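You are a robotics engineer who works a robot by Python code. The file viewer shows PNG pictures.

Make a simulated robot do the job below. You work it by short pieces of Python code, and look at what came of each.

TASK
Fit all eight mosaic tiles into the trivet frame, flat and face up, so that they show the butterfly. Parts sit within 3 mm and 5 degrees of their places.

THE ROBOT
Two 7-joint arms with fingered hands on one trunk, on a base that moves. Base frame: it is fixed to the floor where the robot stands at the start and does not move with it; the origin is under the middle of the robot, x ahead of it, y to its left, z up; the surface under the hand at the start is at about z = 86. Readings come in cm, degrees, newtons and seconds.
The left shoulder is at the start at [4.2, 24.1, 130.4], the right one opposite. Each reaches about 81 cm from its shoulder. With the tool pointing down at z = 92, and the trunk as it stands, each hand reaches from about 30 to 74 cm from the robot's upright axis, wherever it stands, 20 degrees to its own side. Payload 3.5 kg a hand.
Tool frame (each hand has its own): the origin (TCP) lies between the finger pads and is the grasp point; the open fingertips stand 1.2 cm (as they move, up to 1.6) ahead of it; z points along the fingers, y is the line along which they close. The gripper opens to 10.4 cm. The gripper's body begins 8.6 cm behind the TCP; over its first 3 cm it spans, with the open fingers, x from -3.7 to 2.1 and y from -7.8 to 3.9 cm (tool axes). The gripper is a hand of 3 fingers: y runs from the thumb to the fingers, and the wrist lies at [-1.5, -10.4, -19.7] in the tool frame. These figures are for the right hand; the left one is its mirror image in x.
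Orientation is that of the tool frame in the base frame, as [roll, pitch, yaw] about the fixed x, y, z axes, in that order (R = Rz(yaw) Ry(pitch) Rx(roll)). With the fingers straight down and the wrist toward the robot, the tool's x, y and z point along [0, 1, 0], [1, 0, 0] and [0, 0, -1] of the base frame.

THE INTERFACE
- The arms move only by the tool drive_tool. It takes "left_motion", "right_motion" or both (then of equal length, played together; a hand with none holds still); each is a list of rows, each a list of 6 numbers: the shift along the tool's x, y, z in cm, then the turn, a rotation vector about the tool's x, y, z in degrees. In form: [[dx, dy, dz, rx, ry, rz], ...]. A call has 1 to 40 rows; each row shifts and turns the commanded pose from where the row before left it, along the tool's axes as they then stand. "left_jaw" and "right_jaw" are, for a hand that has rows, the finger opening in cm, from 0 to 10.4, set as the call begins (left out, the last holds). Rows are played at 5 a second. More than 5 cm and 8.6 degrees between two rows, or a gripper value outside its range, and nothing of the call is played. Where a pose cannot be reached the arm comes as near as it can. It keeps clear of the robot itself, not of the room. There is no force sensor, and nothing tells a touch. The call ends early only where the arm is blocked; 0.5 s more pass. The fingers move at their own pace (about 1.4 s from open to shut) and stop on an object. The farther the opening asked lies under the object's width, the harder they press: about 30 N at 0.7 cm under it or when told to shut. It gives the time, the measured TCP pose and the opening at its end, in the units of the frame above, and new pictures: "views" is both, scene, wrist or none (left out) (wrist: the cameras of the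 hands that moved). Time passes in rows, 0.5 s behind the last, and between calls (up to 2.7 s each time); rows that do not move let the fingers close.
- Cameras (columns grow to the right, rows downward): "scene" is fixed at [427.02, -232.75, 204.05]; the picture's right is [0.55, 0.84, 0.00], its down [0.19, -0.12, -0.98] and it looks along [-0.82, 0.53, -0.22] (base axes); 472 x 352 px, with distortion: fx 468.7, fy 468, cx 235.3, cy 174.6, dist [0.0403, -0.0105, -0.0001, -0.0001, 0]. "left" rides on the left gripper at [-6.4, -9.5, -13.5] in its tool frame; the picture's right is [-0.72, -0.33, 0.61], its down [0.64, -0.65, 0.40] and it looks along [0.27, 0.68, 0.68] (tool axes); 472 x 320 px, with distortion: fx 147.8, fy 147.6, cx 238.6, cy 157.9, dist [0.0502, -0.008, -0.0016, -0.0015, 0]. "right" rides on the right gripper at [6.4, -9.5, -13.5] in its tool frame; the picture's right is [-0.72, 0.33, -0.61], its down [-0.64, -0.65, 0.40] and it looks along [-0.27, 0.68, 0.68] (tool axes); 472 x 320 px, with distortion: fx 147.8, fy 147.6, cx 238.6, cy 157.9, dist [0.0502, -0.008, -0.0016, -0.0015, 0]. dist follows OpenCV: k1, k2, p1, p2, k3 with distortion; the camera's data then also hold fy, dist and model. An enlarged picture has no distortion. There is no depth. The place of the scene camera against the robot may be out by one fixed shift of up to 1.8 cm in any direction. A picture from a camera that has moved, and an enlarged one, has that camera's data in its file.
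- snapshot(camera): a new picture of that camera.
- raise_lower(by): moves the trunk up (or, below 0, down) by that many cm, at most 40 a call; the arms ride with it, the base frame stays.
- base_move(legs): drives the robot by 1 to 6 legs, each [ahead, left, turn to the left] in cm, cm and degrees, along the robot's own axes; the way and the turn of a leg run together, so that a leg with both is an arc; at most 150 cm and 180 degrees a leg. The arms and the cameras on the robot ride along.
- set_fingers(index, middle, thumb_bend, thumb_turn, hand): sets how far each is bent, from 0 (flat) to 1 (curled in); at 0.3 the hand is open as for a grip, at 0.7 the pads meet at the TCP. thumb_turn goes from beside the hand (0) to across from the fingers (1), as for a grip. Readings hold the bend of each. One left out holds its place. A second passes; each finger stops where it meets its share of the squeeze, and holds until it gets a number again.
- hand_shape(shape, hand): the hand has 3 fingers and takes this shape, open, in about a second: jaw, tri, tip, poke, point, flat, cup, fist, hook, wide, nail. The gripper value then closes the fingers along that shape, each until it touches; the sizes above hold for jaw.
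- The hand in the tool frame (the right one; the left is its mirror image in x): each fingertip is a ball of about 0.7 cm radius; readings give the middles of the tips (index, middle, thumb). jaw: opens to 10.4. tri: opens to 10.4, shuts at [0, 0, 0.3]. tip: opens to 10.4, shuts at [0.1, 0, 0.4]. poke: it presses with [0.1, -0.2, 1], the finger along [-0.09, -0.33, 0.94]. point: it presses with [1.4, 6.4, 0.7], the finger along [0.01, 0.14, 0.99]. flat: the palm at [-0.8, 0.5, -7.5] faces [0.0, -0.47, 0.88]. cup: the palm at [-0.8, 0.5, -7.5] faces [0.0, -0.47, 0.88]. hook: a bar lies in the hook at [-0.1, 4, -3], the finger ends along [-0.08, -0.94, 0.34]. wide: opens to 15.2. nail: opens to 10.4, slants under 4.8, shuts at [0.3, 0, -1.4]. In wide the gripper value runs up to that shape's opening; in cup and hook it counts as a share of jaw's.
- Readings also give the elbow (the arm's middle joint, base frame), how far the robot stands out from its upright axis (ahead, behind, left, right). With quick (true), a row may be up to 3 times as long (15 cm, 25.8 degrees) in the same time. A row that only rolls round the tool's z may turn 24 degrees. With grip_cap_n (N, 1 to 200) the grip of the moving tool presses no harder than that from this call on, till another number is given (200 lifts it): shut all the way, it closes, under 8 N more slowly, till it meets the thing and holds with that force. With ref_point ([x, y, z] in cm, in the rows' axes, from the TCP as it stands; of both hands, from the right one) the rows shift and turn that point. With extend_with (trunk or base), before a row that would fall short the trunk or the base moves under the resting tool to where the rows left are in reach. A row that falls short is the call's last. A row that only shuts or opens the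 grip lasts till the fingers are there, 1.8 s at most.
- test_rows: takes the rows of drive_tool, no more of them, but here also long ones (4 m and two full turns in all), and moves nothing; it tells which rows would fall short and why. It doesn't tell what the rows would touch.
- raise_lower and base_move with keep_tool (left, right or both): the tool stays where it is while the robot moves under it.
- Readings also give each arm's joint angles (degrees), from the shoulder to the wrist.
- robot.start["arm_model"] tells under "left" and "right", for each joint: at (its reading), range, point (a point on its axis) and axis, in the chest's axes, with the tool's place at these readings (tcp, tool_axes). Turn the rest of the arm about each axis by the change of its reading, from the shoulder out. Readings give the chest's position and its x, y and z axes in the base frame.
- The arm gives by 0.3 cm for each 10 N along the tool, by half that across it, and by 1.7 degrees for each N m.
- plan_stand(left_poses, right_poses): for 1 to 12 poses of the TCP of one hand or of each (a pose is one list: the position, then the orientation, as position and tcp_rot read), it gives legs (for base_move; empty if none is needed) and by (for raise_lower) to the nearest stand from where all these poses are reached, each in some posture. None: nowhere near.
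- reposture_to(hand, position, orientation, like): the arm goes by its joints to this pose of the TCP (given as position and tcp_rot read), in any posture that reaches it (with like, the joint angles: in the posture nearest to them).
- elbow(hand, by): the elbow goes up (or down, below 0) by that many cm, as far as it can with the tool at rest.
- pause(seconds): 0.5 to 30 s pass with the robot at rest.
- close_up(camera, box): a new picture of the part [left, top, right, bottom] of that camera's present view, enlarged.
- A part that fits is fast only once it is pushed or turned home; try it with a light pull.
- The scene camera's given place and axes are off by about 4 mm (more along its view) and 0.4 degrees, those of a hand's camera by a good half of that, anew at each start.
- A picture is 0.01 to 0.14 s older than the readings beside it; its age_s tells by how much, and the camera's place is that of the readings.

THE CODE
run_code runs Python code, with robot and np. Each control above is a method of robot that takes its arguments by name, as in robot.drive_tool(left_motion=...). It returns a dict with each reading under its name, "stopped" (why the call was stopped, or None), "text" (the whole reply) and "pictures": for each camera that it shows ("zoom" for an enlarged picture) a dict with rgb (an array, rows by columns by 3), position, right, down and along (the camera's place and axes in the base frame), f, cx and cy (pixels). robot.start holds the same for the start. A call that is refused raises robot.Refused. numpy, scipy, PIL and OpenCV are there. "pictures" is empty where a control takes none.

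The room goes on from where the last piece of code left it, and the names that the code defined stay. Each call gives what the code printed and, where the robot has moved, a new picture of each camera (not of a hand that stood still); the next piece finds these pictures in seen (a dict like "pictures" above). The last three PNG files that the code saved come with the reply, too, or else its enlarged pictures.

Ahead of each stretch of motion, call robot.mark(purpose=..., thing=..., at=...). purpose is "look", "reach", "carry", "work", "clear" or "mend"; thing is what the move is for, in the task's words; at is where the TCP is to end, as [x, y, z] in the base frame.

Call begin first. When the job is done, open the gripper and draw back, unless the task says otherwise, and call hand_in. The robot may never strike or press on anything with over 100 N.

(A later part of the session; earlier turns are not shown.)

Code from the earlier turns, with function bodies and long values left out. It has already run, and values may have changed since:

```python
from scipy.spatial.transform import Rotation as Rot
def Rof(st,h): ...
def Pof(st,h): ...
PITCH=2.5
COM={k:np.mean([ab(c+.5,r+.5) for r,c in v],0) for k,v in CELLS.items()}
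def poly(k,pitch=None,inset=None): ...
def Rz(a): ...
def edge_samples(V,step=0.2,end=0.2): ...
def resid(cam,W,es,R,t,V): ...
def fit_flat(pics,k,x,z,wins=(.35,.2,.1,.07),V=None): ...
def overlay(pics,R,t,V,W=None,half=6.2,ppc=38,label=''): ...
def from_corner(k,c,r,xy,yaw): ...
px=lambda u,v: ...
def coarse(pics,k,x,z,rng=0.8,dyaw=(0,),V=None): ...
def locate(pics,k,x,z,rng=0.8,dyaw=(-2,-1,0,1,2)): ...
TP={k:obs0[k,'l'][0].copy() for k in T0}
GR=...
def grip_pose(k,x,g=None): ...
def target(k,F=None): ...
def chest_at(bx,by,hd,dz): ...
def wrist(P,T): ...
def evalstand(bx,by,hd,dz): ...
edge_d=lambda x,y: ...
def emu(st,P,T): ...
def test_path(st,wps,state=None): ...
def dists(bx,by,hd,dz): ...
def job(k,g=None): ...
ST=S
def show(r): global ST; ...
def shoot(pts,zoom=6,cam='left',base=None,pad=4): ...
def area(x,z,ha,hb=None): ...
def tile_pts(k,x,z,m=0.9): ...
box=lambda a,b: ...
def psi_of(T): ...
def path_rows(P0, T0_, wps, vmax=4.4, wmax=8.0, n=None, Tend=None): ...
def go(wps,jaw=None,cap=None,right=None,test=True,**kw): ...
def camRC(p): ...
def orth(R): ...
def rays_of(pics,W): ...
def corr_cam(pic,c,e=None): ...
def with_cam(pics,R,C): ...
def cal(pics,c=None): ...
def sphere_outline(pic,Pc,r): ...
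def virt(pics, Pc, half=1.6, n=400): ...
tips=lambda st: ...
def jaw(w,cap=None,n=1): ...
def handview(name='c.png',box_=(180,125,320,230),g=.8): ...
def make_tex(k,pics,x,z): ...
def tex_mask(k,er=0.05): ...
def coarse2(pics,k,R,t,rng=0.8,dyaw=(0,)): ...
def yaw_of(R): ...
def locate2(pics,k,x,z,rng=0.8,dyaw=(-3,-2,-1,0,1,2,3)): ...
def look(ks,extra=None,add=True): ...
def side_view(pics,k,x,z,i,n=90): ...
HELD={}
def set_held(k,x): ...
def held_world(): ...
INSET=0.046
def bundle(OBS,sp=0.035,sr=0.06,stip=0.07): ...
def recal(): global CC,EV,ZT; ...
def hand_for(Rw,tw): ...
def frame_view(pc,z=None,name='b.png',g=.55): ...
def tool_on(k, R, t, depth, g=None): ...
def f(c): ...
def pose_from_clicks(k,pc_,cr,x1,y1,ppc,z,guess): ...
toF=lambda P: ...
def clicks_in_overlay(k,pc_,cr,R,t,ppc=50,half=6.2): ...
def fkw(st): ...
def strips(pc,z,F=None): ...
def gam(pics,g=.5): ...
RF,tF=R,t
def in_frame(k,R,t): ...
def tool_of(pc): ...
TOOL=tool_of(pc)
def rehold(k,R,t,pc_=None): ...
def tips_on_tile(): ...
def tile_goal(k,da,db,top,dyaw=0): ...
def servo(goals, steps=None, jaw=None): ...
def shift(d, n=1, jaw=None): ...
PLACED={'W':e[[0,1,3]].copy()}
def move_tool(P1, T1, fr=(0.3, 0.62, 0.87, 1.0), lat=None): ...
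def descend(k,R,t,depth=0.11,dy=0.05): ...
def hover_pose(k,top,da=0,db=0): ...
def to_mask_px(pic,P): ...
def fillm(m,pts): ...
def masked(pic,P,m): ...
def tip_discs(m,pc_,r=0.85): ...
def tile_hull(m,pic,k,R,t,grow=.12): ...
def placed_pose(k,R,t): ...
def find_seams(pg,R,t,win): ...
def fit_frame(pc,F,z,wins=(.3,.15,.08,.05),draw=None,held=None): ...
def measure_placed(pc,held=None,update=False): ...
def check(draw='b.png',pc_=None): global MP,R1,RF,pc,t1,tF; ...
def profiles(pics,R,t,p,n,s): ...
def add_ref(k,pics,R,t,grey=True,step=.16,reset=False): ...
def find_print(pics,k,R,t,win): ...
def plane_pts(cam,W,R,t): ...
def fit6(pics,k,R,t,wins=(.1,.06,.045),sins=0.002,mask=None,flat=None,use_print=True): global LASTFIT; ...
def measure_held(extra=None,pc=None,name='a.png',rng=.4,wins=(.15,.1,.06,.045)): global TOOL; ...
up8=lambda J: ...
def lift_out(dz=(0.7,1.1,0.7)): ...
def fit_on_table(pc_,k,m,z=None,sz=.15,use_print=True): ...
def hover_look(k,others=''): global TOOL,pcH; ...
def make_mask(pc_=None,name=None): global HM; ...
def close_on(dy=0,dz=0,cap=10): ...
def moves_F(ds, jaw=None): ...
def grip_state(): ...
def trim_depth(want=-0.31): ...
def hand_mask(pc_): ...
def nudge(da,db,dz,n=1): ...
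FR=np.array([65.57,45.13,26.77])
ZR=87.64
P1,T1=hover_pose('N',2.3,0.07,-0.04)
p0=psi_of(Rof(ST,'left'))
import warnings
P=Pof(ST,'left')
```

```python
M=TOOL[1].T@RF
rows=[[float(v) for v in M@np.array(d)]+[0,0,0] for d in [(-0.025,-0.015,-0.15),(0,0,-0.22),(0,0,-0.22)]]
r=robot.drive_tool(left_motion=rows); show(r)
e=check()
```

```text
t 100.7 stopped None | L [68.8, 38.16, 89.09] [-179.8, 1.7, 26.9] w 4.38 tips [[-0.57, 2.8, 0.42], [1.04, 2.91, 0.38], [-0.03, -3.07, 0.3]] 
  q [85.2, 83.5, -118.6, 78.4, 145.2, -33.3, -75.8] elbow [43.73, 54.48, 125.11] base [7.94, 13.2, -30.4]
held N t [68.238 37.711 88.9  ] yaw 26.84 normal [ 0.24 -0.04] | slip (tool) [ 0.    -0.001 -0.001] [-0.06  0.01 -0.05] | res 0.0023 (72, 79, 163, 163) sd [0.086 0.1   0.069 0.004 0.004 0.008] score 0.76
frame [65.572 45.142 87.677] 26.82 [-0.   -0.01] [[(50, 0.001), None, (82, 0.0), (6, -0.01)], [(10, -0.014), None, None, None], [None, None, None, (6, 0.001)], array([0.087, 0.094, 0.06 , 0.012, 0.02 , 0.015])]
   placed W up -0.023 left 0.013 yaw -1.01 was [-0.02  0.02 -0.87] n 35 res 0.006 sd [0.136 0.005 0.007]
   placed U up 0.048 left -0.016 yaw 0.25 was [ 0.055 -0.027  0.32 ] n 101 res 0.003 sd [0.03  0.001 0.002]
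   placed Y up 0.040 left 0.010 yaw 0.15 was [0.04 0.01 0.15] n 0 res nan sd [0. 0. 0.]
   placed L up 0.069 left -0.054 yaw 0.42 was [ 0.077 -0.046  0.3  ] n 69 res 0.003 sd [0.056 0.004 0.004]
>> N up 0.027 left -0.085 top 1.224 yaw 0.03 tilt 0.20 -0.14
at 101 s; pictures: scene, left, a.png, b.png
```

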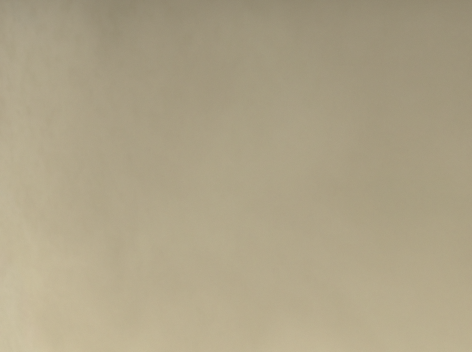

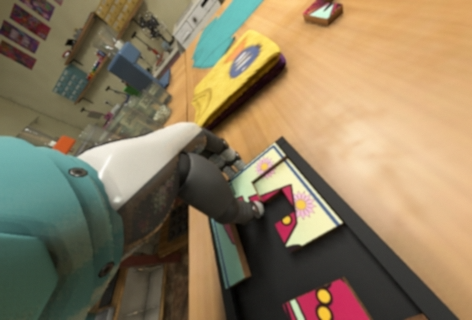

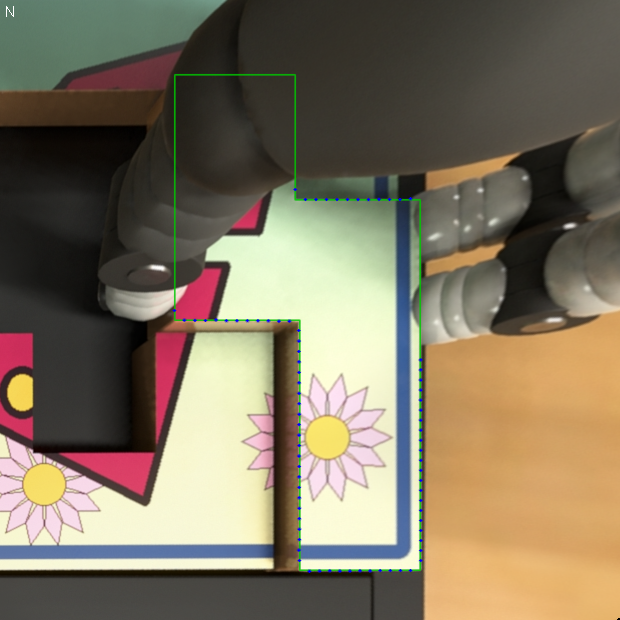

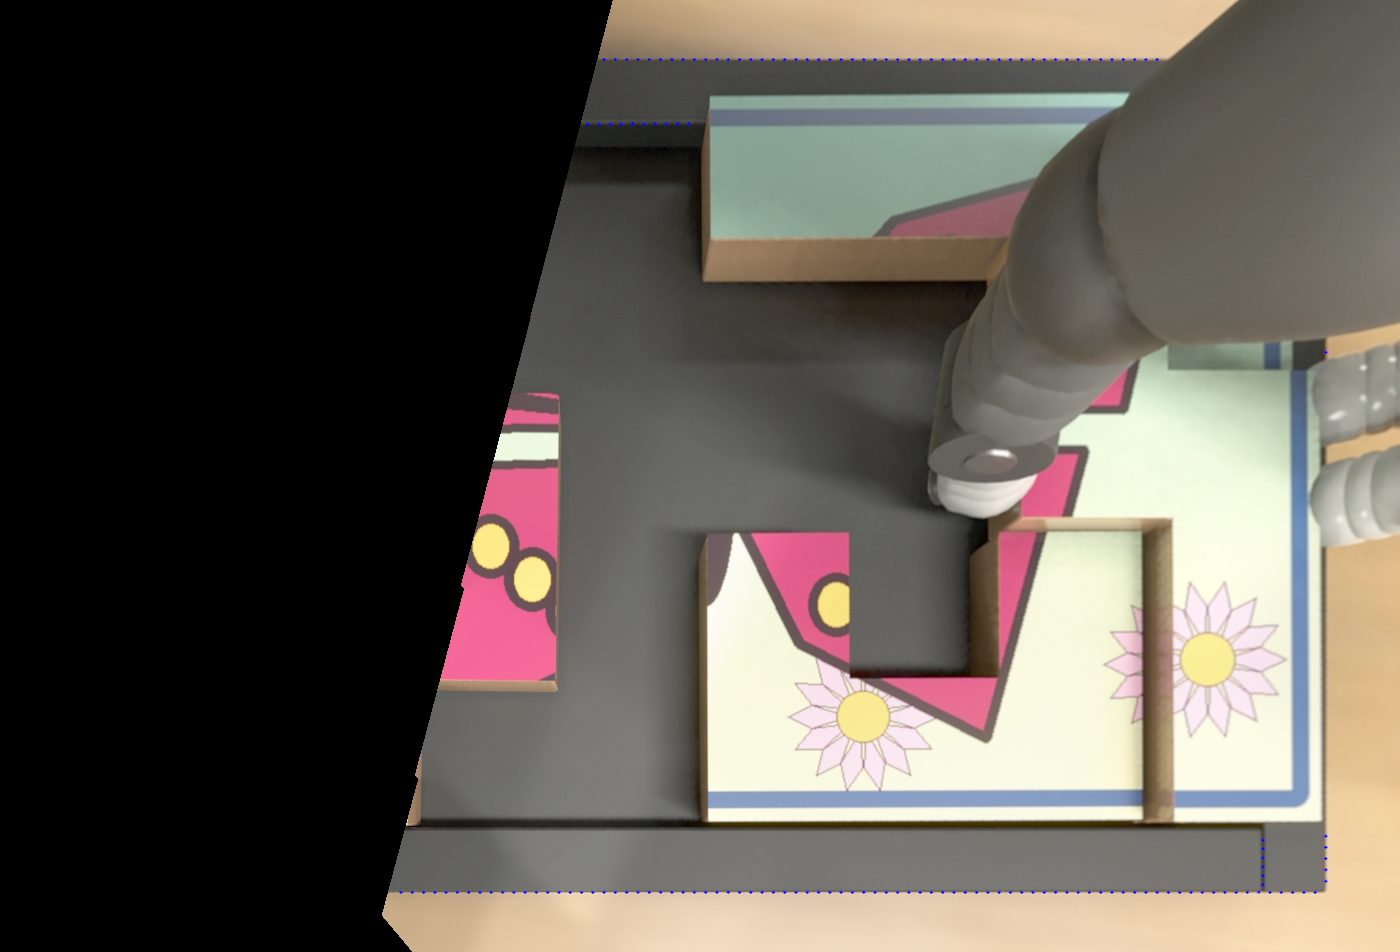

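```python
M=TOOL[1].T@RF
rows=[[float(v) for v in M@np.array(d)]+[0,0,0] for d in [(0.015,0.075,-0.02),(0,0,-0.12)]]
r=robot.drive_tool(left_motion=rows); show(r)
e=check()
```

```text
t 101.4 stopped None | L [68.81, 38.24, 88.85] [-179.8, 1.7, 26.9] w 4.38 tips [[-0.57, 2.8, 0.42], [1.04, 2.91, 0.38], [-0.03, -3.07, 0.3]] 
  q [84.8, 83.5, -118.5, 78.0, 145.7, -33.4, -76.5] elbow [43.73, 54.48, 125.11] base [7.94, 13.2, -30.4]
held N t [68.206 37.869 88.799] yaw 26.78 normal [ 0.04 -0.14] | slip (tool) [-0.001 -0.003  0.003] [-0.06 -0.3   0.01] | res 0.0026 (74, 79, 163, 163) sd [0.087 0.105 0.073 0.004 0.004 0.008] score 0.75
frame [65.561 45.156 87.661] 26.74 [ 0.03 -0.03] [[(49, -0.001), None, (83, 0.0), (31, -0.004)], [(10, -0.011), None, None, None], [None, None, None, (6, 0.004)], array([0.088, 0.09 , 0.057, 0.011, 0.019, 0.014])]
   placed W up -0.018 left 0.014 yaw -0.98 was [-0.02  0.02 -0.87] n 36 res 0.006 sd [0.14  0.005 0.007]
   placed U up 0.050 left -0.020 yaw 0.26 was [ 0.055 -0.027  0.32 ] n 100 res 0.003 sd [0.032 0.002 0.002]
   placed Y up 0.040 left 0.010 yaw 0.15 was [0.04 0.01 0.15] n 0 res nan sd [0. 0. 0.]
   placed L up 0.069 left -0.054 yaw 0.39 was [ 0.077 -0.046  0.3  ] n 68 res 0.003 sd [0.057 0.004 0.004]
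>> N up 0.084 left 0.053 top 1.143 yaw 0.05 tilt -0.04 -0.11
at 101 s; pictures: scene, a.png, b.png
```

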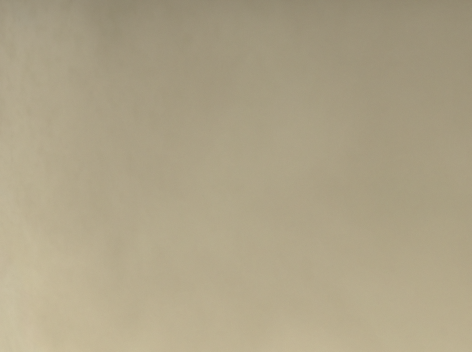

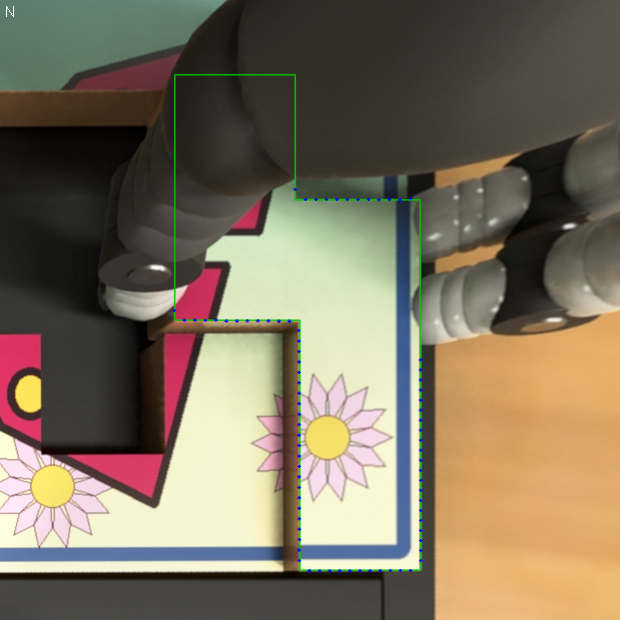

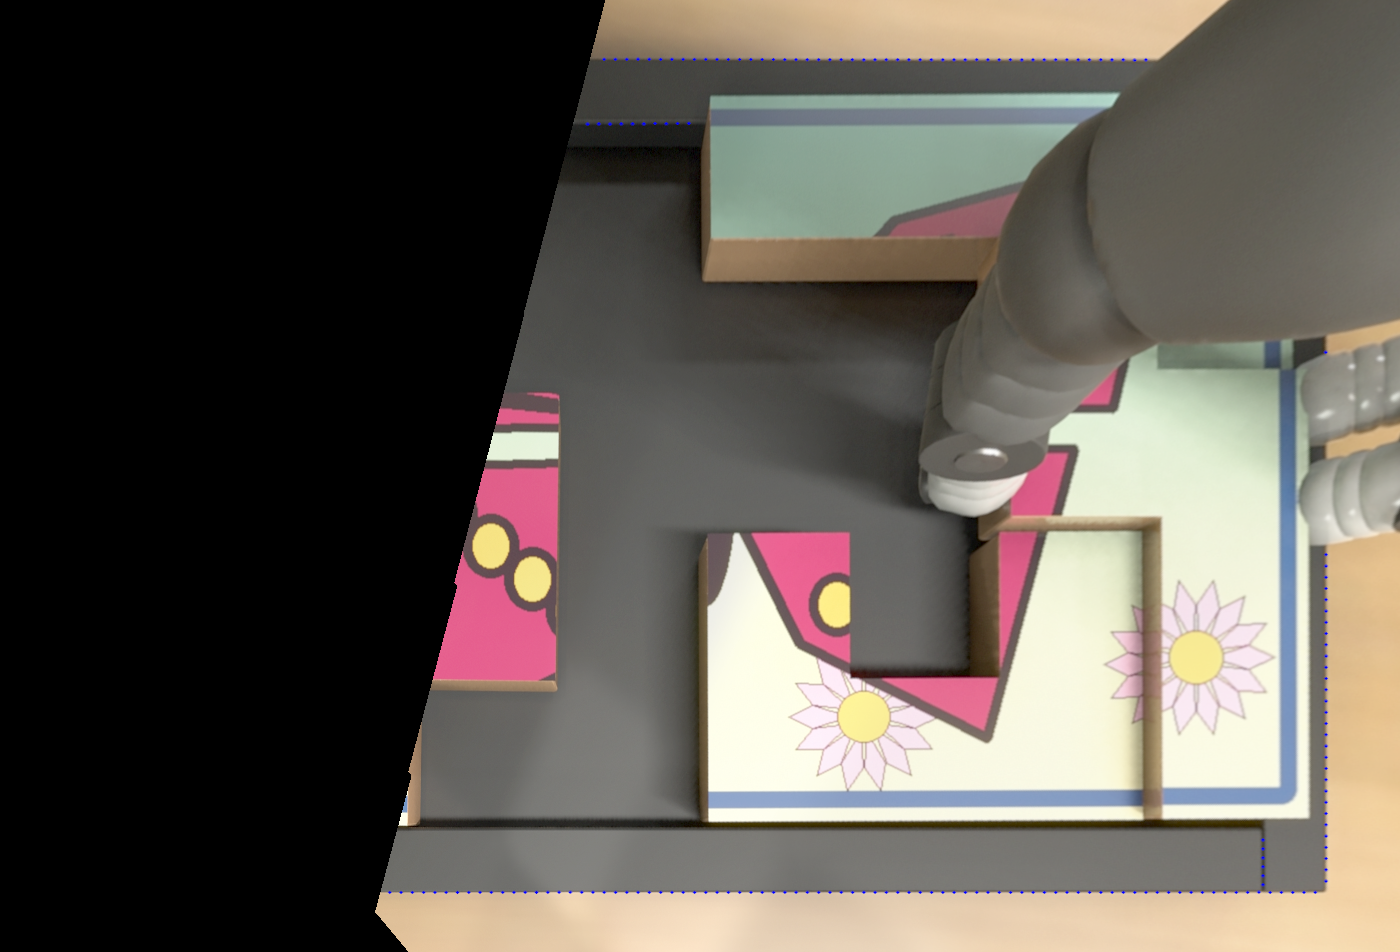

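```python
P=Pof(ST,'left'); robot.mark(purpose='clear',thing='let go of mosaic tile N',at=[float(v) for v in P])
moves_F([(-0.01,-0.025,-0.04)],jaw=5.7)
HELD['t']=HELD['t']+[0,0,.5]
e=check()
```

```text
t 102.6 stopped None | L [68.8, 38.25, 88.88] [-179.9, 1.6, 26.9] w 5.7 tips [[-0.62, 3.45, 0.43], [1.05, 3.71, 0.44], [-0.01, -3.62, 0.23]] 
  q [84.8, 83.5, -118.5, 78.1, 145.7, -33.3, -76.5] elbow [43.73, 54.48, 125.11] base [7.94, 13.2, -30.4]
held N t [68.188 37.922 88.296] yaw 27.8 normal [-0.    0.28] | slip (tool) [ 0.022 -0.009  0.075] [-0.34  0.19  1.01] | res 0.0027 (86, 96, 184, 185) sd [0.089 0.097 0.073 0.005 0.005 0.009] score 0.67
frame [65.555 45.163 87.665] 26.75 [ 0.05 -0.03] [[(49, -0.0), None, (83, 0.001), (35, -0.006)], [(10, -0.008), None, None, None], [None, None, None, (6, 0.008)], array([0.088, 0.088, 0.057, 0.011, 0.019, 0.014])]
   placed W up -0.018 left 0.014 yaw -1.01 was [-0.02  0.02 -0.87] n 36 res 0.005 sd [0.135 0.004 0.007]
   placed U up 0.046 left 0.002 yaw 0.41 was [ 0.055 -0.027  0.32 ] n 98 res 0.003 sd [0.033 0.002 0.002]
   placed Y up 0.040 left 0.010 yaw 0.15 was [0.04 0.01 0.15] n 0 res nan sd [0. 0. 0.]
   placed L up 0.067 left -0.059 yaw 0.36 was [ 0.077 -0.046  0.3  ] n 69 res 0.003 sd [0.059 0.004 0.004]
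>> N up 0.091 left 0.099 top 0.637 yaw 1.05 tilt 0.09 0.30
at 103 s; pictures: scene, left, a.png, b.png
```

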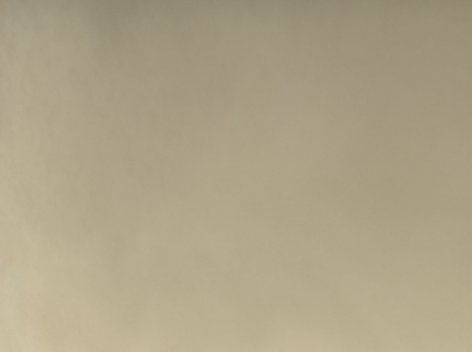

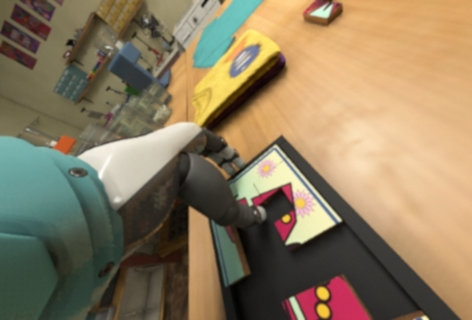

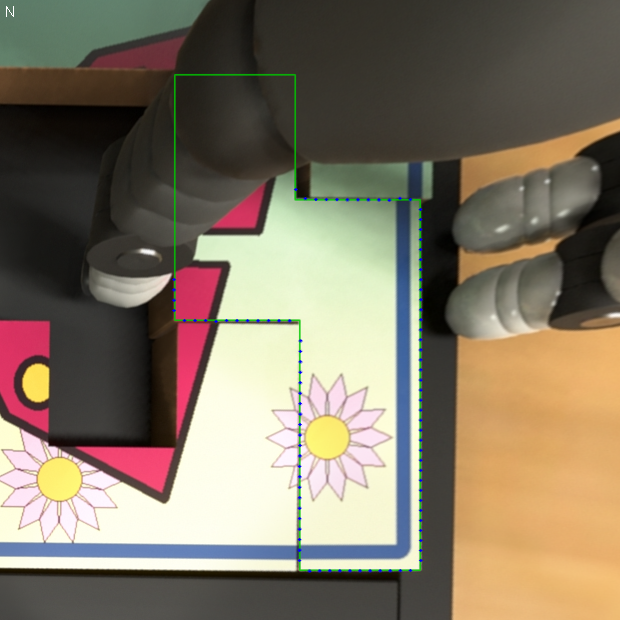

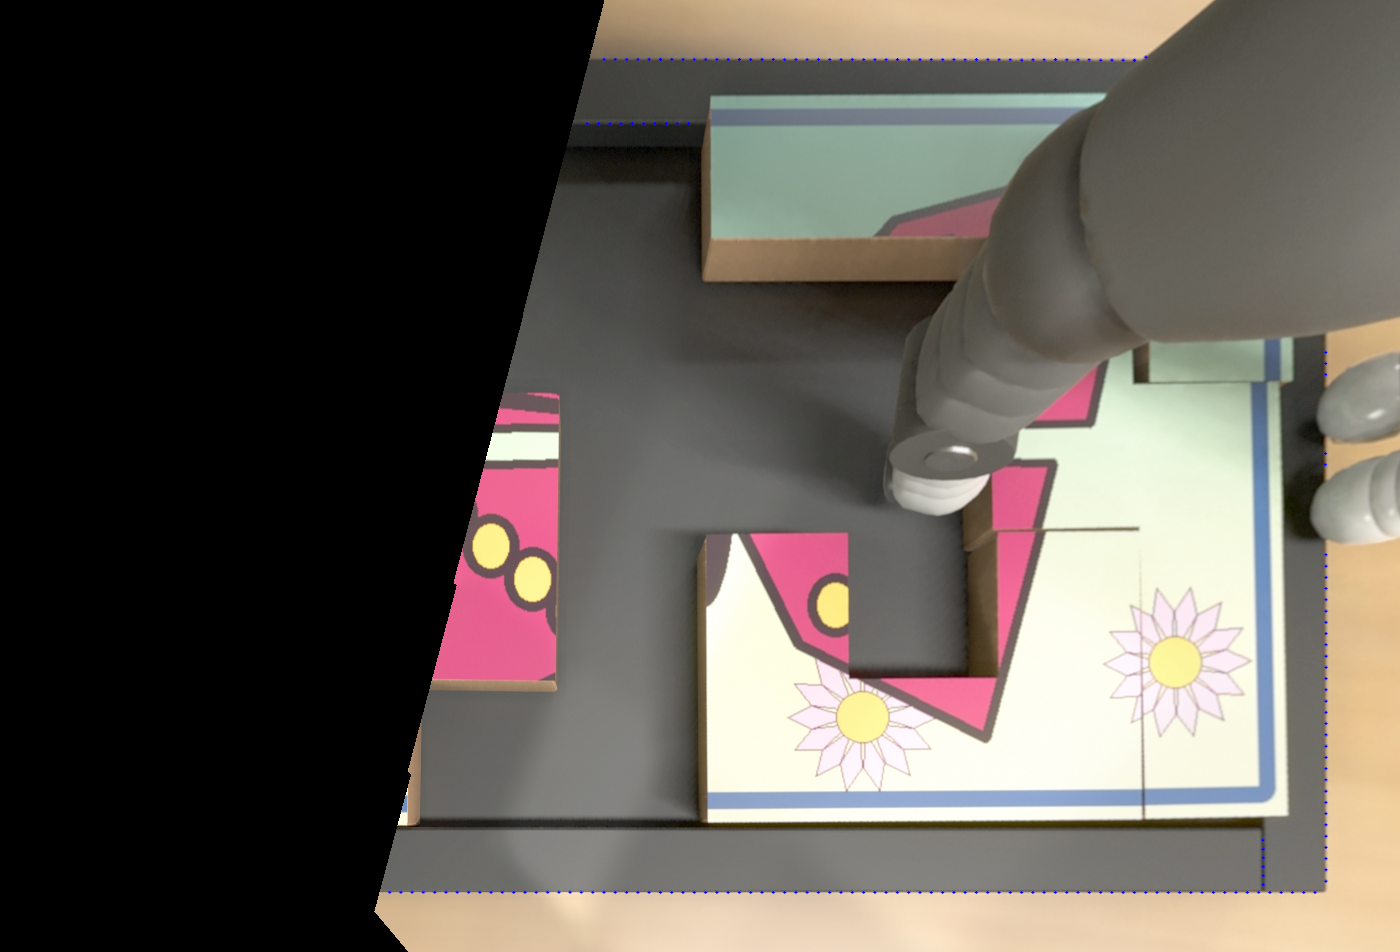

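```python
tips_on_tile()
P=Pof(ST,'left'); robot.mark(purpose='work',thing='push mosaic tile N home against the frame',at=[float(v) for v in P+RF@[0,-0.68,0]])
moves_F([(-0.02,-0.42,0.0),(-0.02,-0.26,0.0)])
e=check(); tips_on_tile()
```

```text
tips in tile frame [[0.01, -3.4, 0.2], [1.68, -3.69, 0.14], [0.75, 3.65, 0.43]]
t 103.5 stopped None | L [69.12, 37.75, 88.78] [-179.7, 1.7, 26.9] w 5.78 tips [[-0.62, 3.45, 0.43], [1.13, 3.58, 0.41], [0.0, -3.78, 0.35]] 
  q [84.7, 82.5, -118.4, 77.8, 145.4, -33.0, -75.6] elbow [44.8, 54.23, 125.09] base [7.94, 13.2, -30.4]
held N t [68.244 37.817 88.363] yaw 26.69 normal [-0.31  0.32] | slip (tool) [-0.07   0.189 -0.146] [-0.17 -0.26 -1.1 ] | res 0.0022 (89, 101, 173, 173) sd [0.088 0.102 0.071 0.004 0.004 0.008] score 0.72
frame [65.573 45.232 87.709] 26.77 [ 0.01 -0.01] [[(49, 0.001), None, (80, 0.0), (48, -0.003)], [(7, -0.017), None, None, None], [None, None, None, (6, 0.008)], array([0.087, 0.082, 0.056, 0.01 , 0.016, 0.014])]
   placed W up -0.025 left 0.011 yaw -1.01 was [-0.02  0.02 -0.87] n 30 res 0.004 sd [0.147 0.005 0.008]
   placed U up 0.043 left 0.003 yaw 0.38 was [ 0.055 -0.027  0.32 ] n 98 res 0.003 sd [0.033 0.002 0.002]
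   placed Y up 0.040 left 0.010 yaw 0.15 was [0.04 0.01 0.15] n 0 res nan sd [0. 0. 0.]
   placed L up 0.067 left -0.061 yaw 0.44 was [ 0.077 -0.046  0.3  ] n 73 res 0.003 sd [0.05  0.004 0.004]
>> N up 0.045 left -0.073 top 0.655 yaw -0.07 tilt -0.14 0.43
  tips in tile frame [[0.11, -3.89, 0.04], [1.86, -4.02, 0.0], [0.71, 3.34, 0.17]]
at 103 s; pictures: scene, left, a.png, b.png
```

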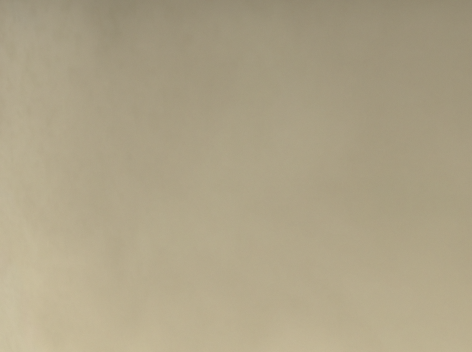

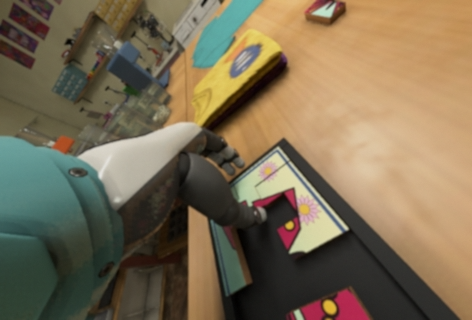

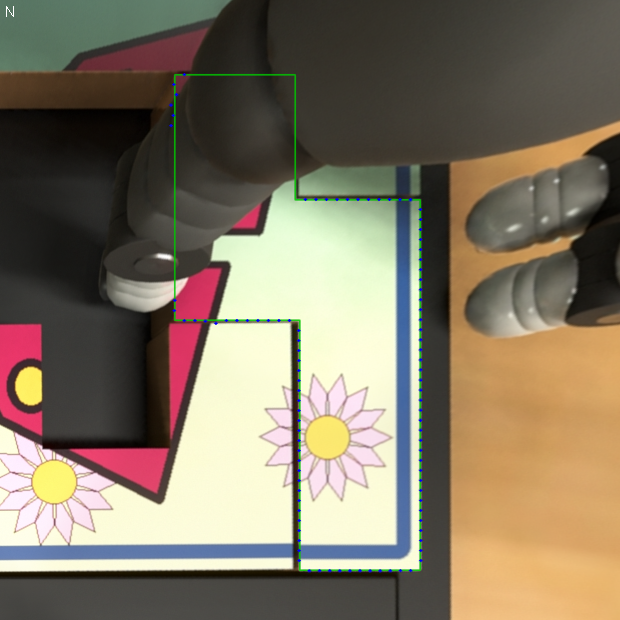

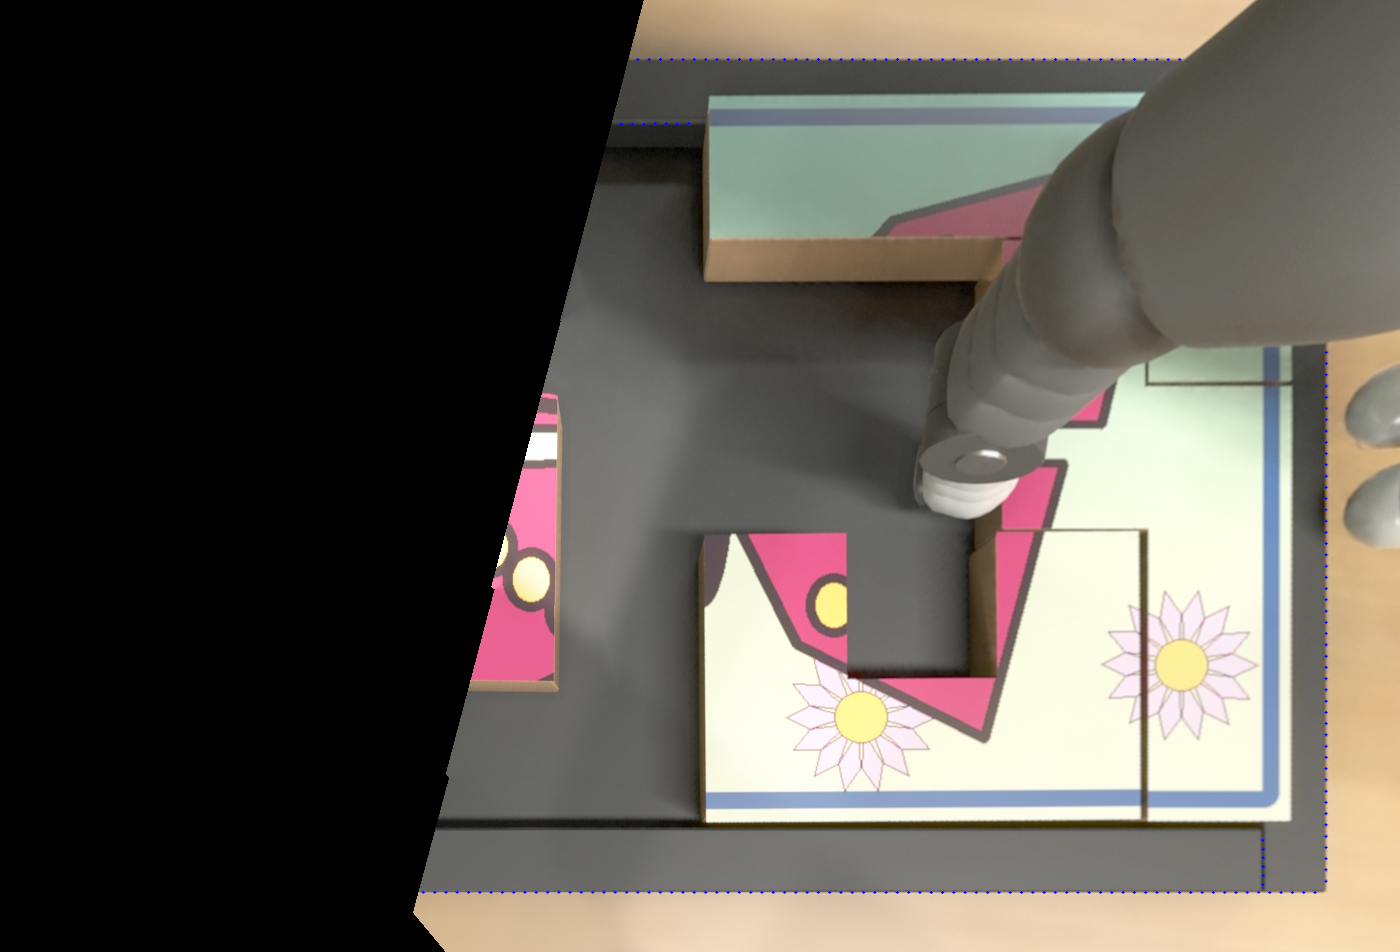

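```python
PLACED['N']=np.array([0.045,-0.073,-0.07]); PLACED['U']=np.array([0.045,0.0,0.38]); PLACED['L']=np.array([0.067,-0.06,0.42]); PLACED['W']=np.array([-0.02,0.014,-1.0])
print(GR,TP,FR,COM)
print(job('Z'))
```

```text
{'P': ((2.3, 1.0), 0, 2), 'L': ((6.3, 0.5), 0, 1), 'V': ((4.5, 1.5), 0, 1), 'Y': ((0.5, 1.42), -90, 1), 'N': ((7.0, 2.62), -90, 2), 'W': ((2.0, 3.5), -90, 2), 'Z': ((3.55, 3.5), 0, 3), 'U': ((5.5, 4.1), 90, 3)} {'V': array([53.92745556,  7.01461796, 20.46849311]), 'P': array([ 50.50515599, -13.26567363,  23.86302895]), 'Y': array([57.28024573, -6.71869903, 91.62431264]), 'N': array([ 46.63629195,   0.25187149, 111.27202484]), 'W': array([ 34.7942824 ,  34.99598109, 162.79462573]), 'U': array([  45.14077614,   17.12346329, -125.75513559]), 'L': array([ 76.77730925,  29.55604972, -65.8037575 ]), 'Z': array([ 46.70626475,  46.83199225, -39.6096092 ]), 'W0': array([ 40.13408401,  30.58231026, 164.73519355])} [65.57 45.13 26.77] {'Y': array([0.4, 3.3]), 'P': array([1.6, 1.7]), 'L': array([ 1.8, -2.3]), 'V': array([ 0.4, -0.9]), 'N': array([-0.4, -3.1]), 'W': array([-1.2,  2.3]), 'Z': array([-1. ,  0.5]), 'U': array([-1.6, -1.5])}
[(array([46.6265706 , 46.73569145, 91.        ]), np.float64(-39.6096092001969)), (array([46.6265706 , 46.73569145, 87.2       ]), np.float64(-39.6096092001969)), (array([46.6265706 , 46.73569145, 90.5       ]), np.float64(-39.6096092001969)), (array([62.83123418, 45.00839919, 90.5       ]), np.float64(26.77000000000001)), (array([62.83123418, 45.00839919, 87.5       ]), np.float64(26.77000000000001)), (array([62.83123418, 45.00839919, 91.        ]), np.float64(26.77000000000001))]
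at 103 s; pictures: none, as the robot has not moved
```

```python
P=Pof(ST,'left'); robot.mark(purpose='clear',thing='mosaic tile N, now in the frame',at=[float(P[0]),float(P[1]),float(P[2]+2.0)])
moves_F([(0,0.25,0.35),(0,0.05,0.9),(0,0,0.6)])
a,pa=grip_pose('Z',TP['Z'])
robot.mark(purpose='reach',thing='mosaic tile Z',at=[float(a[0]),float(a[1]),87.35])
P=Pof(ST,'left'); ps=psi_of(Rof(ST,'left')); print(P,ps)
go([(np.r_[(P[:2]+a)/2,91.6],(ps+pa)/2),(np.r_[a,90.0],pa)],jaw=8.4)
R,t=hover_look('Z')
```

```text
t 104.5 stopped None | L [68.84, 37.91, 90.58] [-179.9, 1.6, 26.8] w 5.7 tips [[-0.62, 3.45, 0.43], [1.13, 3.58, 0.41], [-0.04, -3.68, 0.3]] 
  q [87.6, 85.0, -117.5, 80.3, 139.6, -35.0, -70.5] elbow [43.73, 54.9, 125.51] base [7.94, 13.2, -30.4]
[68.84 37.91 90.58] -63.202792166705294
8 rows t 106.6 stopped None | L [46.49, 46.65, 90.01] [-180.0, 0.0, 50.1] w 8.47 tips [[-0.6, 4.89, 0.36], [1.07, 4.87, 0.46], [0.01, -5.03, 0.35]] 
  q [76.9, 128.9, -126.0, 123.7, 107.2, -8.3, -46.2] elbow [22.53, 61.81, 130.84] base [7.94, 13.2, -30.4]
Z [46.742 46.81  87.162] -39.64 res 0.007 (81, 99, 0, 0) sd z 0.015 inset 0.044
  tips in tile frame [[4.91, -0.96, 2.46], [4.9, 0.71, 2.36], [-5.0, -0.3, 2.45]]
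at 107 s; pictures: scene, left, a.png
```

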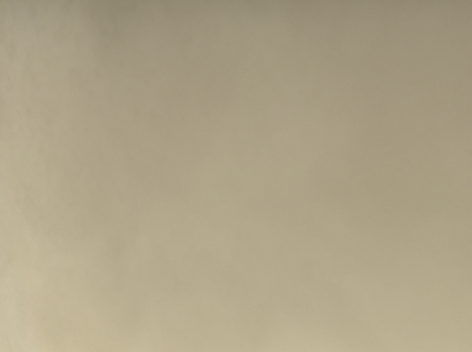

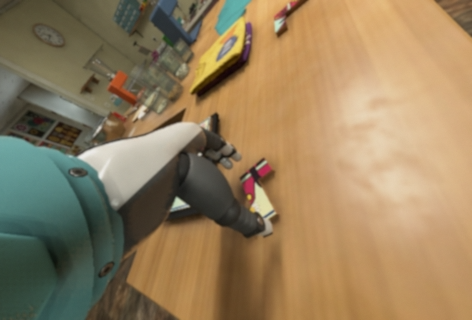

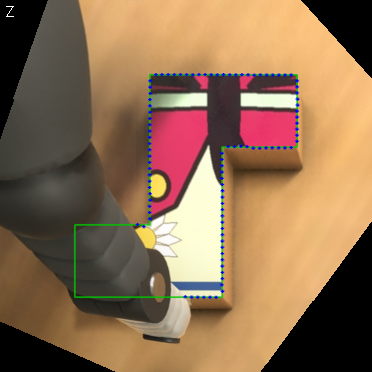

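```python
print(add_ref('Z',pcH,R,t,reset=True))
out=descend('Z',R,t,depth=0.09,dy=0.05)
q=grip_state()
```

```text
173
[ 0.21  0.02  2.72  0.13 -0.05 -0.32] t 107.9 stopped None | L [46.73, 46.89, 87.4] [-180.0, -0.1, 50.5] w 8.47 tips [[-0.6, 4.89, 0.36], [1.07, 4.87, 0.46], [0.01, -5.03, 0.35]] 
  q [82.4, 126.2, -132.9, 119.6, 107.1, -6.3, -47.8] elbow [23.44, 61.95, 128.84] base [7.94, 13.2, -30.4]
held Z t [46.643 46.933 87.212] yaw -39.45 normal [ 0.07 -0.28] | slip (tool) [-0.181  0.017  0.029] [ 0.01  0.25 -0.12] | res 0.0018 (80, 90, 161, 162) sd [0.082 0.07  0.059 0.01  0.002 0.013] score 0.6
  tips in tile frame [[4.93, -0.53, -0.22], [4.9, 1.14, -0.32], [-5.0, 0.06, -0.25]]
  depths (nominal tips) [-0.25 -0.25 -0.2 ]
at 108 s; pictures: scene, left, a.png
```

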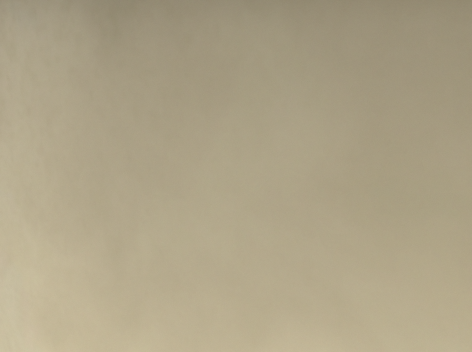

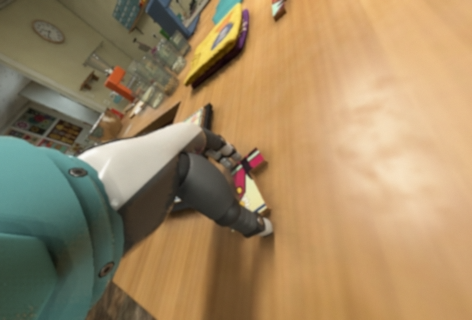

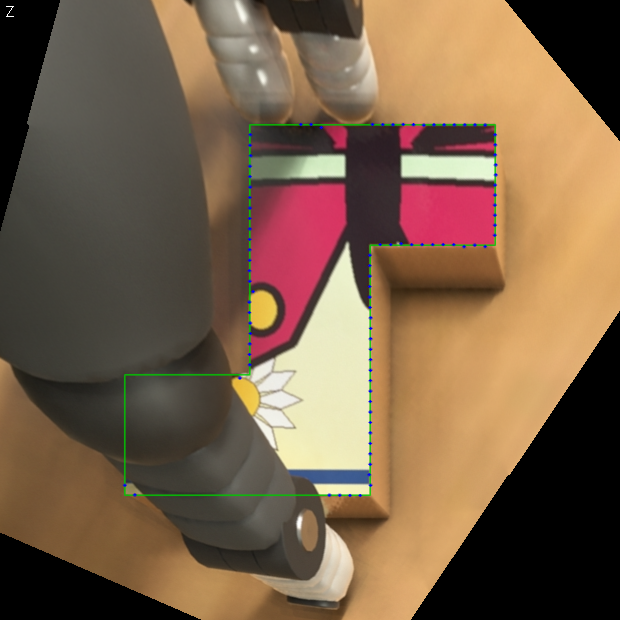

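```python
d=np.array([-0.2,0.05,0.07])
r=robot.drive_tool(left_motion=[[float(v) for v in d]+[0,0,0]]); show(r); HELD['t']=HELD['t']-d
out=measure_held(); tips_on_tile(); q=grip_state()
```

```text
t 108.6 stopped None | L [46.6, 46.78, 87.25] [-180.0, 0.0, 50.5] w 8.47 tips [[-0.6, 4.89, 0.36], [1.07, 4.87, 0.46], [0.01, -5.03, 0.35]] 
  q [81.8, 125.7, -133.2, 119.8, 106.8, -5.4, -47.4] elbow [23.39, 61.73, 128.95] base [7.94, 13.2, -30.4]
held Z t [46.699 46.835 87.289] yaw -39.52 normal [ 0.03 -0.27] | slip (tool) [-0.008  0.038 -0.051] [ 0.02 -0.    0.06] | res 0.0019 (77, 87, 159, 159) sd [0.082 0.071 0.06  0.01  0.002 0.013] score 0.6
  tips in tile frame [[4.94, -0.73, -0.34], [4.92, 0.94, -0.44], [-4.98, -0.13, -0.37]]
  depths (nominal tips) [-0.37 -0.37 -0.32]
at 109 s; pictures: scene, a.png
```

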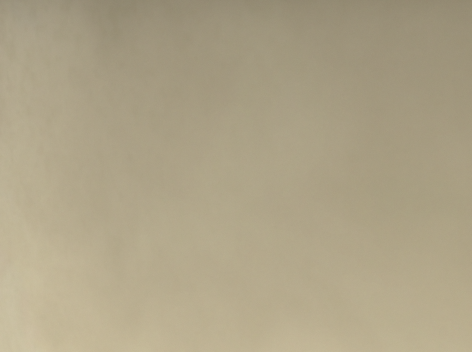

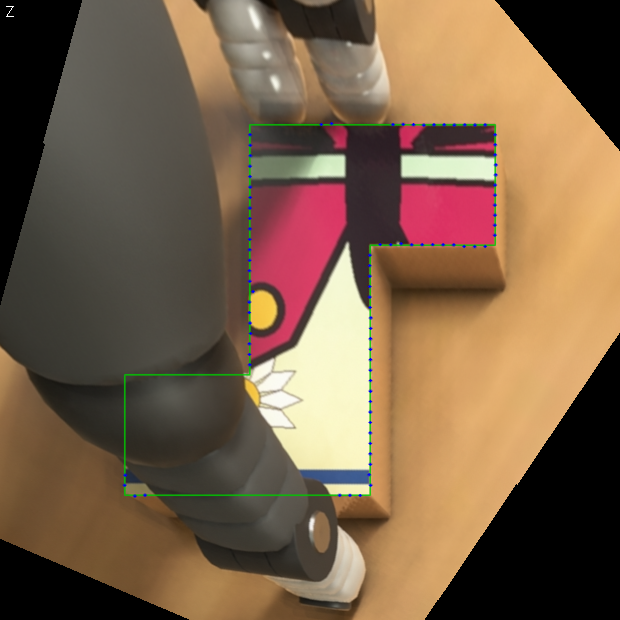

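```python
out=close_on(0,-0.04); q=grip_state()
```

```text
t 110.1 stopped None | L [46.63, 46.65, 87.23] [-180.0, 0.0, 50.5] w 6.85 tips [[-0.61, 4.11, 0.42], [1.09, 4.1, 0.41], [0.03, -4.33, 0.31]] 
  q [81.4, 125.2, -133.0, 119.8, 106.8, -4.9, -47.0] elbow [23.98, 61.99, 129.05] base [7.94, 13.2, -30.4]
held Z t [46.688 46.907 87.265] yaw -39.29 normal [ 0.1  -0.32] | slip (tool) [-0.006 -0.126 -0.057] [-0.01  0.07  0.23] | res 0.002 (65, 75, 138, 138) sd [0.083 0.086 0.064 0.01  0.002 0.013] score 0.59
  tips in tile frame [[4.28, -0.75, -0.42], [4.28, 0.95, -0.41], [-4.16, -0.09, -0.35]]
  depths (nominal tips) [-0.39 -0.39 -0.34]
at 110 s; pictures: scene, left, c.png, a.png
```

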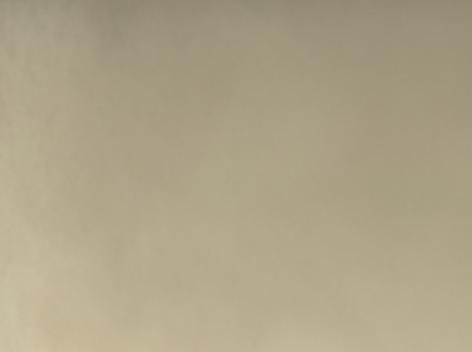

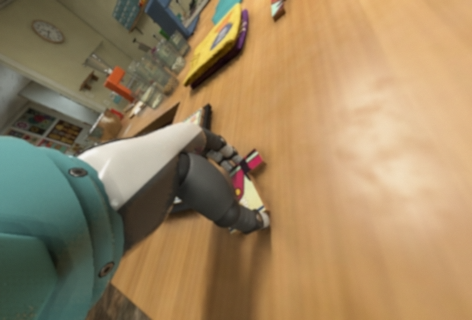

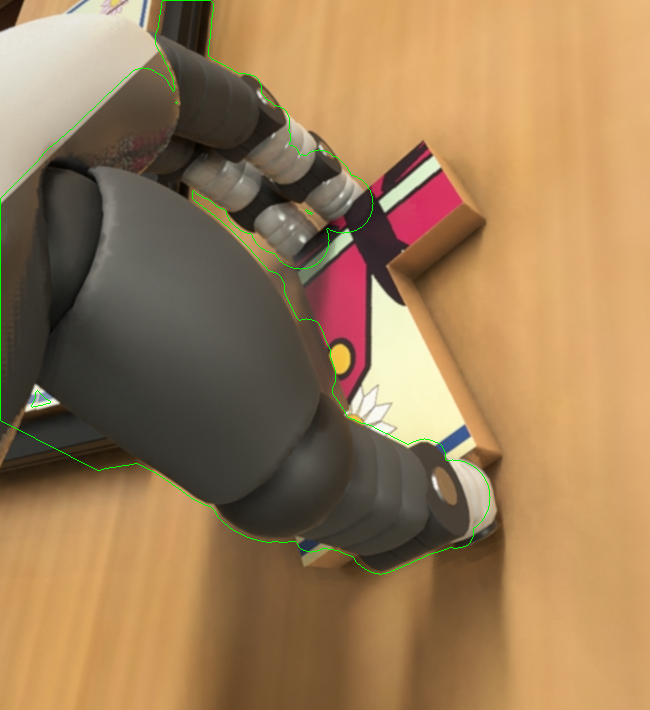

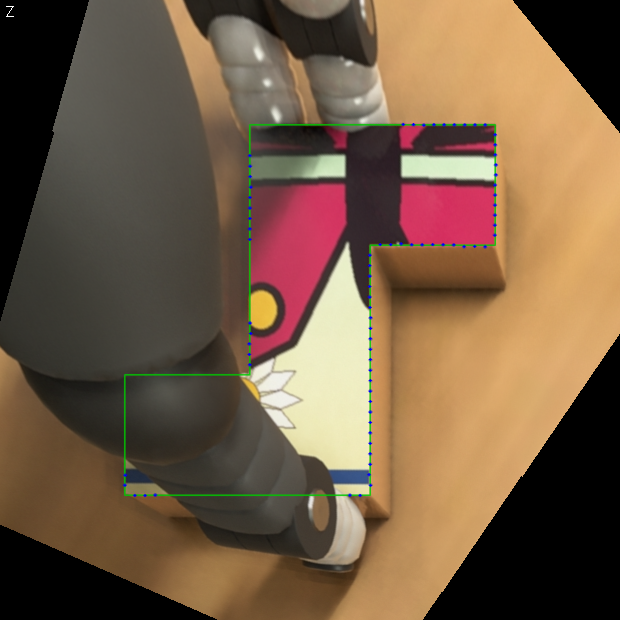

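```python
print(INSET)
def outline(k,off,inset=0.033):
    V=poly(k,inset=inset); return V[:,:2]@Rz(off[2])[:2,:2].T+COM[k]*PITCH+np.array(off[:2])
def sd_poly(p,V):
    # signed distance of points p to polygon V (outside positive)
    d=np.full(len(p),1e9); ins=np.zeros(len(p),bool)
    for a,b in zip(V,np.roll(V,-1,0)):
        e=b-a; s=np.clip((p-a)@e/(e@e),0,1); d=np.minimum(d,np.linalg.norm(p-a-s[:,None]*e,axis=1))
        c=((a[1]>p[:,1])!=(b[1]>p[:,1]))&(p[:,0]<a[0]+(p[:,1]-a[1])*e[0]/(e[1]+1e-12)); ins^=c
    return np.where(ins,-d,d)
def dense(V,n=12): return np.vstack([a+(b-a)*np.linspace(0,1,n,endpoint=False)[:,None] for a,b in zip(V,np.roll(V,-1,0))])
def clearance(k,off,PL=None,wall=0.052):
    PL=PL or PLACED; A=outline(k,off); pa=dense(A); out={}
    for j in PL:
        if j==k: continue
        B=outline(j,PL[j]); out[j]=min(sd_poly(pa,B).min(),sd_poly(dense(B),A).min())
    out['wall']=min((2.5*PITCH+wall-np.abs(A[:,0])).min(),(4*PITCH+wall-np.abs(A[:,1])).min())
    return out
def best_fit(k,PL=None):
    res=[]
    for y in np.arange(-1.2,1.21,.2):
        for a in np.arange(-.12,.161,.02):
            for b in np.arange(-.12,.121,.02):
                res.append((min(clearance(k,(a,b,y),PL).values()),a,b,y))
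    res=np.array(res); i=res[:,0].argmax(); ok=res[res[:,0]>0]
    print(k,'best',res[i].round(3),'ok ranges',ok[:,1:].min(0).round(2),ok[:,1:].max(0).round(2)); return res
res=best_fit('Z')
for y in (-.6,-.4,-.2,0,.2):
    ok=res[(res[:,0]>0)&(abs(res[:,3]-y)<.01)]
    if len(ok): print(y,ok[:,1:3].min(0).round(2),ok[:,1:3].max(0).round(2),ok[:,0].max().round(3))
```

```text
0.046
Z best [ 0.015 -0.02  -0.04   0.4  ] ok ranges [-0.04 -0.04 -0.  ] [0.  0.  0.6]
0 [-0.02 -0.04] [-0.02  0.  ] 0.01
0.2 [-0.04 -0.04] [-0.02 -0.02] 0.014
at 110 s; pictures: none, as the robot has not moved
```

```python
def Ry_(a): return Rot.from_euler('y',a,degrees=True).as_matrix()
def Rx_(a): return Rot.from_euler('x',a,degrees=True).as_matrix()
def goal2(k,da,db,top,al=0,be=0,dyaw=0,F=None):
    R_,t_=F or (RF,tF)
    return R_@Rz(dyaw)@Ry_(al)@Rx_(be), t_+R_@np.r_[COM[k]*PITCH+[da,db],top]
F0=(Rz(FR[2]),np.r_[FR[0],FR[1]+0.03,ZR+0.02])
P1,T1=hand_for(*goal2('Z',0.17,-0.12,2.55,6,F=F0))
P=Pof(ST,'left'); ps=psi_of(Rof(ST,'left')); pb=psi_of(T1); print(P,ps,P1,pb)
robot.mark(purpose='carry',thing='mosaic tile Z into the trivet frame',at=[float(P1[0]),float(P1[1]),88.8])
wps=[(P+[0,0,0.8],ps),(P+[0.8,-0.1,3.0],ps+3),(np.r_[(P[:2]+P1[:2])/2,91.6],(ps+pb)/2),(P1+[-0.8,0.1,0.7],pb-3),(P1,pb)]
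go(wps,Tend=T1)
e=check()
```

```text
[46.63 46.65 87.23] -39.50000000000001 [63.18909045 45.07907976 90.1741947 ] 26.600153760668615
11 rows t 113.2 stopped None | L [63.29, 45.41, 90.21] [-174.1, -0.1, 116.6] w 6.88 tips [[-0.61, 4.11, 0.42], [1.09, 4.1, 0.41], [0.1, -4.27, 0.27]] 
  q [123.3, 105.0, -146.0, 113.7, 37.0, -62.5, 87.6] elbow [35.71, 59.22, 122.32] base [7.94, 13.2, -30.4]
held Z t [63.071 45.401 90.221] yaw 25.89 normal [5.   3.39] | slip (tool) [0.055 0.015 0.043] [-0.95 -0.03 -0.79] | res 0.0025 (55, 75, 137, 137) sd [0.081 0.094 0.06  0.004 0.009 0.014] score 0.53
frame [65.523 45.209 87.695] 26.72 [-0.    0.01] [[(55, 0.0), (37, 0.0), None, (73, -0.001)], [None, None, None, None], [None, None, None, (7, 0.0)], array([0.082, 0.081, 0.052, 0.025, 0.009, 0.011])]
   placed W up -0.050 left 0.029 yaw -0.93 was [-0.02   0.014 -1.   ] n 49 res 0.004 sd [0.068 0.002 0.005]
   placed U up 0.032 left 0.005 yaw 0.46 was [0.045 0.    0.38 ] n 137 res 0.002 sd [0.024 0.001 0.001]
   placed Y up 0.019 left 0.038 yaw 0.25 was [0.04 0.01 0.15] n 23 res 0.005 sd [0.18  0.005 0.012]
   placed L up 0.074 left -0.068 yaw 0.27 was [ 0.067 -0.06   0.42 ] n 126 res 0.004 sd [0.033 0.004 0.002]
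   placed N up 0.038 left -0.081 yaw -0.06 was [ 0.045 -0.073 -0.07 ] n 137 res 0.004 sd [0.025 0.002 0.001]
>> Z up 0.395 left 0.023 top 2.526 yaw -0.83 tilt 5.99 0.77
at 113 s; pictures: scene, left, a.png, b.png
```

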